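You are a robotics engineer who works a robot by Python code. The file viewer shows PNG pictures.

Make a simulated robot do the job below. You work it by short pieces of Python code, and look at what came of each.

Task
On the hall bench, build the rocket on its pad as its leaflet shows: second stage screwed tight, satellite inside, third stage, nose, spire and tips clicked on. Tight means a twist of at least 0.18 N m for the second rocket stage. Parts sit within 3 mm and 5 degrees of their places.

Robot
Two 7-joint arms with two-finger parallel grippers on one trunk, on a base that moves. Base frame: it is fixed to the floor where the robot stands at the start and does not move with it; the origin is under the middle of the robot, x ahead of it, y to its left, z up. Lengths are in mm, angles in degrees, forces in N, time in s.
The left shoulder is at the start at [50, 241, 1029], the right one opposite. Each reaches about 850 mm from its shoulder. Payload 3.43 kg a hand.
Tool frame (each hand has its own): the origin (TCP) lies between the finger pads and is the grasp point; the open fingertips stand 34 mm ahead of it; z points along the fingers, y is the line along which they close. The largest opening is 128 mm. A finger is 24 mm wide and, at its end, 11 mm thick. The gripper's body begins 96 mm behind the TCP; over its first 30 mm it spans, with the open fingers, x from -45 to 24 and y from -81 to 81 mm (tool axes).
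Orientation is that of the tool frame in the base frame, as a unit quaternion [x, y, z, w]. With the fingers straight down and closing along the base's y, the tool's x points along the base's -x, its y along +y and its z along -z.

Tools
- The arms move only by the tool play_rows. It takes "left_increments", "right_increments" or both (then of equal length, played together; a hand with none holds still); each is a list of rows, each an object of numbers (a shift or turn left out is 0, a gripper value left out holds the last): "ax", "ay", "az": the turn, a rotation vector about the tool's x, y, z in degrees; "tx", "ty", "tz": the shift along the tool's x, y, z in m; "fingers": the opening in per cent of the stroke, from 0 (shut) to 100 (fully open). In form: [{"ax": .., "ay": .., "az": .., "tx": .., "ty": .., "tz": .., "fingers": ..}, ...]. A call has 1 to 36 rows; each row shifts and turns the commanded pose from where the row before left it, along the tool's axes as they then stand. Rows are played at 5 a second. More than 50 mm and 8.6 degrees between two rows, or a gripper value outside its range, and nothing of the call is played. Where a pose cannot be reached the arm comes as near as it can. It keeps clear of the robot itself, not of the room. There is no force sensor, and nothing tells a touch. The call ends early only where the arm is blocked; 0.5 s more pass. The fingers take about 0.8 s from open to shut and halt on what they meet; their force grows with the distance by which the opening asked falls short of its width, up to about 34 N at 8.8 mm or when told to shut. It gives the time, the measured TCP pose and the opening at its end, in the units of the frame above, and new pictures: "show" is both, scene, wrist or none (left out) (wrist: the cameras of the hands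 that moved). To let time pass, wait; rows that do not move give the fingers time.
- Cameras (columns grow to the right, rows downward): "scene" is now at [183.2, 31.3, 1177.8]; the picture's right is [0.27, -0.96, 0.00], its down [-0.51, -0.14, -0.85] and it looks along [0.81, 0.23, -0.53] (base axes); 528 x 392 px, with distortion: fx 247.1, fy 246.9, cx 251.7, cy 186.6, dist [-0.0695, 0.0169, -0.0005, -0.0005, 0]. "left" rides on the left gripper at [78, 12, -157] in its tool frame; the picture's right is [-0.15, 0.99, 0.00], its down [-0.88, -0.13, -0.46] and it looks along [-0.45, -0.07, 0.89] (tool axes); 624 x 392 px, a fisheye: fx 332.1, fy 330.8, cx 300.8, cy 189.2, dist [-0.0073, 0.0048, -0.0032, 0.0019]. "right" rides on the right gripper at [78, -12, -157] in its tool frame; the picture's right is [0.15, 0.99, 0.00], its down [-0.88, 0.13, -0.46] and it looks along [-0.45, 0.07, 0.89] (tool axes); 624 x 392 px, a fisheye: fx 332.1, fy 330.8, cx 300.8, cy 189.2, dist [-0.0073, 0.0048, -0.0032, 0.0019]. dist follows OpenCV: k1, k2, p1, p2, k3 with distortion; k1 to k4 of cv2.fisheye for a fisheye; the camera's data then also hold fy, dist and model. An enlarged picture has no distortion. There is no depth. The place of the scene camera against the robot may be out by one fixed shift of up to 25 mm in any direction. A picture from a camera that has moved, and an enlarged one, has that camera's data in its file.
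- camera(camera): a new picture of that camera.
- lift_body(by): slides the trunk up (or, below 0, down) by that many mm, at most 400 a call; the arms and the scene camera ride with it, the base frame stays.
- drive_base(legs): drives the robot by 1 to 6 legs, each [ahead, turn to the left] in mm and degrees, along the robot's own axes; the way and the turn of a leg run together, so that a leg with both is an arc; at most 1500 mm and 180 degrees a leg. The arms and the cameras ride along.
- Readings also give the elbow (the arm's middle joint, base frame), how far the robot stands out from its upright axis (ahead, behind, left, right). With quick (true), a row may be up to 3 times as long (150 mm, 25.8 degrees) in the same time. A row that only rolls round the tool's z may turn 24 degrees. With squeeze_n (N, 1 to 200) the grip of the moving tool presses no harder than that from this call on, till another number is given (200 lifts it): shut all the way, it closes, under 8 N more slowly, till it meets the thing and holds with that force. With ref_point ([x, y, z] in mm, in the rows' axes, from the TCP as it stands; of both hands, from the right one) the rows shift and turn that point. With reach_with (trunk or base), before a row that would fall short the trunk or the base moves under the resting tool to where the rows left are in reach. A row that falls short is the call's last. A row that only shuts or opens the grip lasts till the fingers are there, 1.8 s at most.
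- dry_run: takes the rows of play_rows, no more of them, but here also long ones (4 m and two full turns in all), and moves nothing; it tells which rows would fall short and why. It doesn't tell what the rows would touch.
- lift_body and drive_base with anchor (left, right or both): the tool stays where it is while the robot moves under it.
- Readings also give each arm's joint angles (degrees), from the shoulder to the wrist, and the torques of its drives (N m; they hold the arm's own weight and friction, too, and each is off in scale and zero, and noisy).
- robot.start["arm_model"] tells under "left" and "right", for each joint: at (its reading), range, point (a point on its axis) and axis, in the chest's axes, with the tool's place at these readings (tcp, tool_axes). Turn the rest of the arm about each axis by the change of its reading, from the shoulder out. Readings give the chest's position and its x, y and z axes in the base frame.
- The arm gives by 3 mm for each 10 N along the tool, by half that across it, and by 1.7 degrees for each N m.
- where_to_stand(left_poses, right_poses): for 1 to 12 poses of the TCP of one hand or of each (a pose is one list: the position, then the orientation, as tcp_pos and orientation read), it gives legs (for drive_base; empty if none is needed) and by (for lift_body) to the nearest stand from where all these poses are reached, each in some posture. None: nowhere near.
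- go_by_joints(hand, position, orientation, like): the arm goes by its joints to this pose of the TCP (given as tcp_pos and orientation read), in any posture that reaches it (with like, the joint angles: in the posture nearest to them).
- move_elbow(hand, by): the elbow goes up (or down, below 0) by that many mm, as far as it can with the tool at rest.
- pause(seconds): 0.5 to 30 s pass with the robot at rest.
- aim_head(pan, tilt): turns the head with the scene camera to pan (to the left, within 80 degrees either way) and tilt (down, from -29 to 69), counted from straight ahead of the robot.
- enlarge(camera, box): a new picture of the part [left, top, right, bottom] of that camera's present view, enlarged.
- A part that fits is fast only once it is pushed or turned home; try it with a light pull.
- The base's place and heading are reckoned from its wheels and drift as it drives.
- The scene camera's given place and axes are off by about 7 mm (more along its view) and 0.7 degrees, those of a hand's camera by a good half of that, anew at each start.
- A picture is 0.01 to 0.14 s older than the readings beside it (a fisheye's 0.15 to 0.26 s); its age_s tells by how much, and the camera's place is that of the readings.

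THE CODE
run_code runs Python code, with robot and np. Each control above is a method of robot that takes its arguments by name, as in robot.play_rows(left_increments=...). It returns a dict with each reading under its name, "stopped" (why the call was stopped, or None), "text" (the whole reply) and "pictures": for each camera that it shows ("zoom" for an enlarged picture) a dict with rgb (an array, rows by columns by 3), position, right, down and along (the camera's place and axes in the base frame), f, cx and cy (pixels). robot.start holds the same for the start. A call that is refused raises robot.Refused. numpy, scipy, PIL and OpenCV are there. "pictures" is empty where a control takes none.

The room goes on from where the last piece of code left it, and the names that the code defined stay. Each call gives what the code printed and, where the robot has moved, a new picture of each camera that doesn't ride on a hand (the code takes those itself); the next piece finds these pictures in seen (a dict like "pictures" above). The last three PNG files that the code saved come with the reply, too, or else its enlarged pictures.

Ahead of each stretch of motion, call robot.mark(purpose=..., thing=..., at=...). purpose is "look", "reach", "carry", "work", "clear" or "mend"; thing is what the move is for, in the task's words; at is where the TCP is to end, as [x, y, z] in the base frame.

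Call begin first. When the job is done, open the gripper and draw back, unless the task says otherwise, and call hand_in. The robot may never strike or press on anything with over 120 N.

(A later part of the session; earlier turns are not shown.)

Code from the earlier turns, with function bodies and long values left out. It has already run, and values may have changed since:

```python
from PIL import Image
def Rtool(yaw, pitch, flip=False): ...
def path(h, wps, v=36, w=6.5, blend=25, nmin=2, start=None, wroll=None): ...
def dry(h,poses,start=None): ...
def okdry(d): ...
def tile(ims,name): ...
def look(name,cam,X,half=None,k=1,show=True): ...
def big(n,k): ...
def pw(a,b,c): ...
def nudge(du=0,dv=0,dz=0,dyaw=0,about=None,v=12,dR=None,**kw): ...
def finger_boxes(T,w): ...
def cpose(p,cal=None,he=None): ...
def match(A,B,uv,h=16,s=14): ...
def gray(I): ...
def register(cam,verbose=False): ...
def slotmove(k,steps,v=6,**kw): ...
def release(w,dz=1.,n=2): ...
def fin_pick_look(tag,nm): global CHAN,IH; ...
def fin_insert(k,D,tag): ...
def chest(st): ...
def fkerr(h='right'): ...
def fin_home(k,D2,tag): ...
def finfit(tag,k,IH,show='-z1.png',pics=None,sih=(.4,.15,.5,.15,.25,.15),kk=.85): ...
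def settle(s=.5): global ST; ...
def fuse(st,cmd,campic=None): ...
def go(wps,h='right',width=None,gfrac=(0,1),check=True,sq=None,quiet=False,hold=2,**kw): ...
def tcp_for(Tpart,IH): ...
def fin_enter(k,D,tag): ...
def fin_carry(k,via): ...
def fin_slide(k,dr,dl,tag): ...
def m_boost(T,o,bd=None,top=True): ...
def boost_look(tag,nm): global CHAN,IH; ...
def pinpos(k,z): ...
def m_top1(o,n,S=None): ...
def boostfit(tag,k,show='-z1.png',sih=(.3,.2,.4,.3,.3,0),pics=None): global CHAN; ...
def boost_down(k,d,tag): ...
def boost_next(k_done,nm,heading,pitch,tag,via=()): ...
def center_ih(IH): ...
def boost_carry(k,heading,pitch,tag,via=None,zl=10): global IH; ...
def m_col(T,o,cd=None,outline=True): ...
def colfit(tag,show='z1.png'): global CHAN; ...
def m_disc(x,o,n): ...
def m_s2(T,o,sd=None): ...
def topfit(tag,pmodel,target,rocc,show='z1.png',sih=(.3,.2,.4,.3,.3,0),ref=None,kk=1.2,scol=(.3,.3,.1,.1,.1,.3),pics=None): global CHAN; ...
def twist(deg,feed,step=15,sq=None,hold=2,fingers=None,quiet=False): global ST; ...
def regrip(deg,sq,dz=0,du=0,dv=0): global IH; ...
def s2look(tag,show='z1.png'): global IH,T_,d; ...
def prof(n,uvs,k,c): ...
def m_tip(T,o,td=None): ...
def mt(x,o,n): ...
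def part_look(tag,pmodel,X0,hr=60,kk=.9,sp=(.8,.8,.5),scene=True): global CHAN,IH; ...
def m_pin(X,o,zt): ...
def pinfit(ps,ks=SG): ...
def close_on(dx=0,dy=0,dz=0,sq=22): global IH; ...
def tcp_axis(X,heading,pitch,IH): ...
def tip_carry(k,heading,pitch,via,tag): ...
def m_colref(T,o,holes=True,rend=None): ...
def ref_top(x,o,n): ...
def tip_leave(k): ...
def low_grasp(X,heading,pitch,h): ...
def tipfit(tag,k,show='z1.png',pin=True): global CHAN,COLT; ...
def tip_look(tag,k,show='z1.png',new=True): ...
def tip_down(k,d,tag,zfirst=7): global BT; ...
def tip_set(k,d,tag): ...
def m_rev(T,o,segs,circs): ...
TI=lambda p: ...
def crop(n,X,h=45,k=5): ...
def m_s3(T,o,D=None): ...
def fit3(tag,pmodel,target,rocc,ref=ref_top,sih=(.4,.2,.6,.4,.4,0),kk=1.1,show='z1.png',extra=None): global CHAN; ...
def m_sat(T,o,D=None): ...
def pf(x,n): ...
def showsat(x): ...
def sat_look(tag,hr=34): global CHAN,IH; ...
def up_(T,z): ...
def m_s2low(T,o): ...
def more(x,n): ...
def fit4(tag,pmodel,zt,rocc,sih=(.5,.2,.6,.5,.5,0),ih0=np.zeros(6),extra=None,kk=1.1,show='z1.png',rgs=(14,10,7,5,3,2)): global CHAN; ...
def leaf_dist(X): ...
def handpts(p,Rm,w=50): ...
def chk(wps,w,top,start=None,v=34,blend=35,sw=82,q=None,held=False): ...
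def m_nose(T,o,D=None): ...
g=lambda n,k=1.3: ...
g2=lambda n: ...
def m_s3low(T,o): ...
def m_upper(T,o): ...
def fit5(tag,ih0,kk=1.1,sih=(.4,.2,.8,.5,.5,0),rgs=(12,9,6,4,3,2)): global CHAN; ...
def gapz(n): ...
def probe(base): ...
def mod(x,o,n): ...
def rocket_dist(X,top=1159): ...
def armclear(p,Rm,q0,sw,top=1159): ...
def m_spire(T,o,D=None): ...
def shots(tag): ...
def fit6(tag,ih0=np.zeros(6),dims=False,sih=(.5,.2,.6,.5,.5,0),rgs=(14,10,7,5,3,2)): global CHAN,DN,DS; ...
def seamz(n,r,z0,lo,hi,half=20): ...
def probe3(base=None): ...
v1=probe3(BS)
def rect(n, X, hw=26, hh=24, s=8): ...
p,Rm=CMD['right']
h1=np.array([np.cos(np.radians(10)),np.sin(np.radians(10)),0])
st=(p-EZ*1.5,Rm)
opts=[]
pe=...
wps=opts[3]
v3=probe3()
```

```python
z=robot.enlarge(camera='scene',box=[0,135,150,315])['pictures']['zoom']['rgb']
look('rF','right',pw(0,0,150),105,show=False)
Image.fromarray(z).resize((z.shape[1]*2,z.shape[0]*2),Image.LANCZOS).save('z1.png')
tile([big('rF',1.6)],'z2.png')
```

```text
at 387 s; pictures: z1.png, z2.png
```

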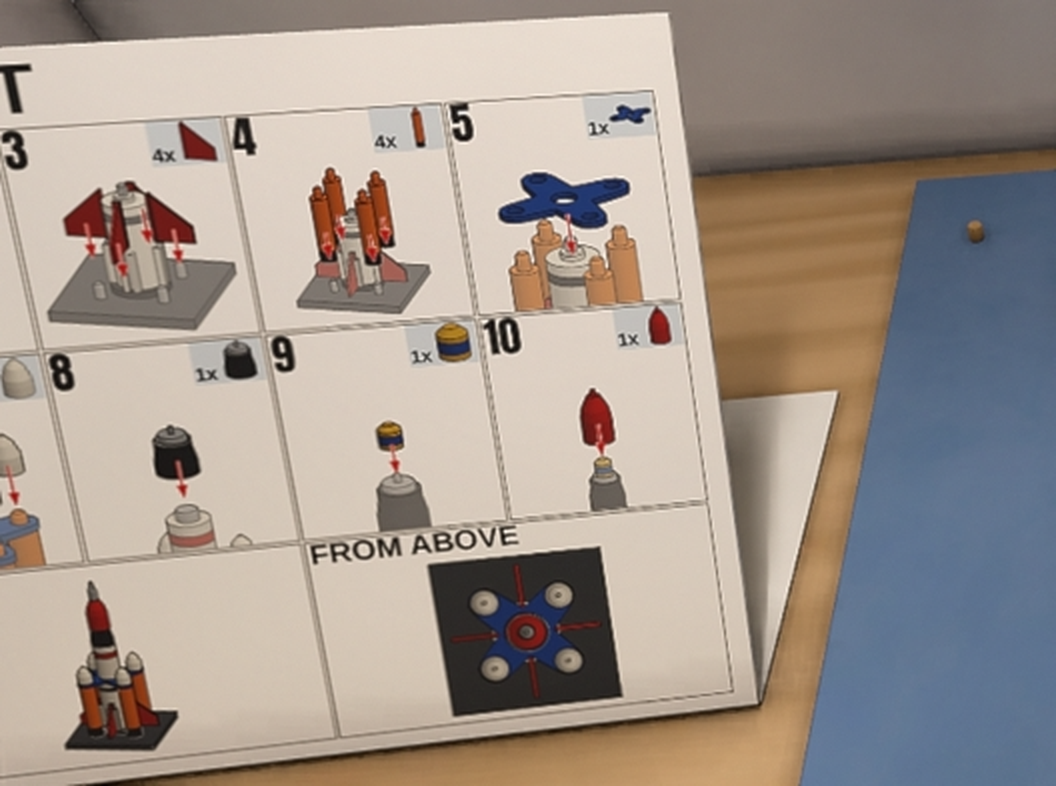

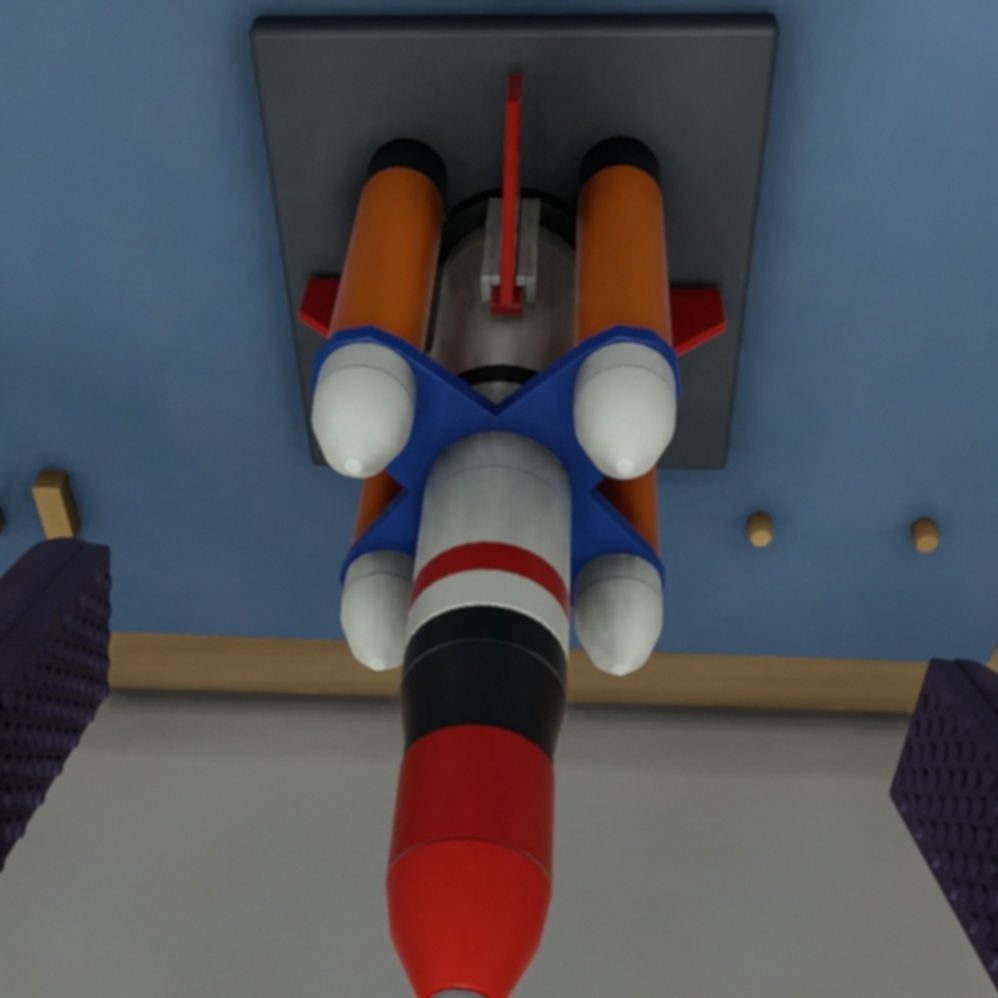

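Request:
hand_in()

```text
Handed in.
```

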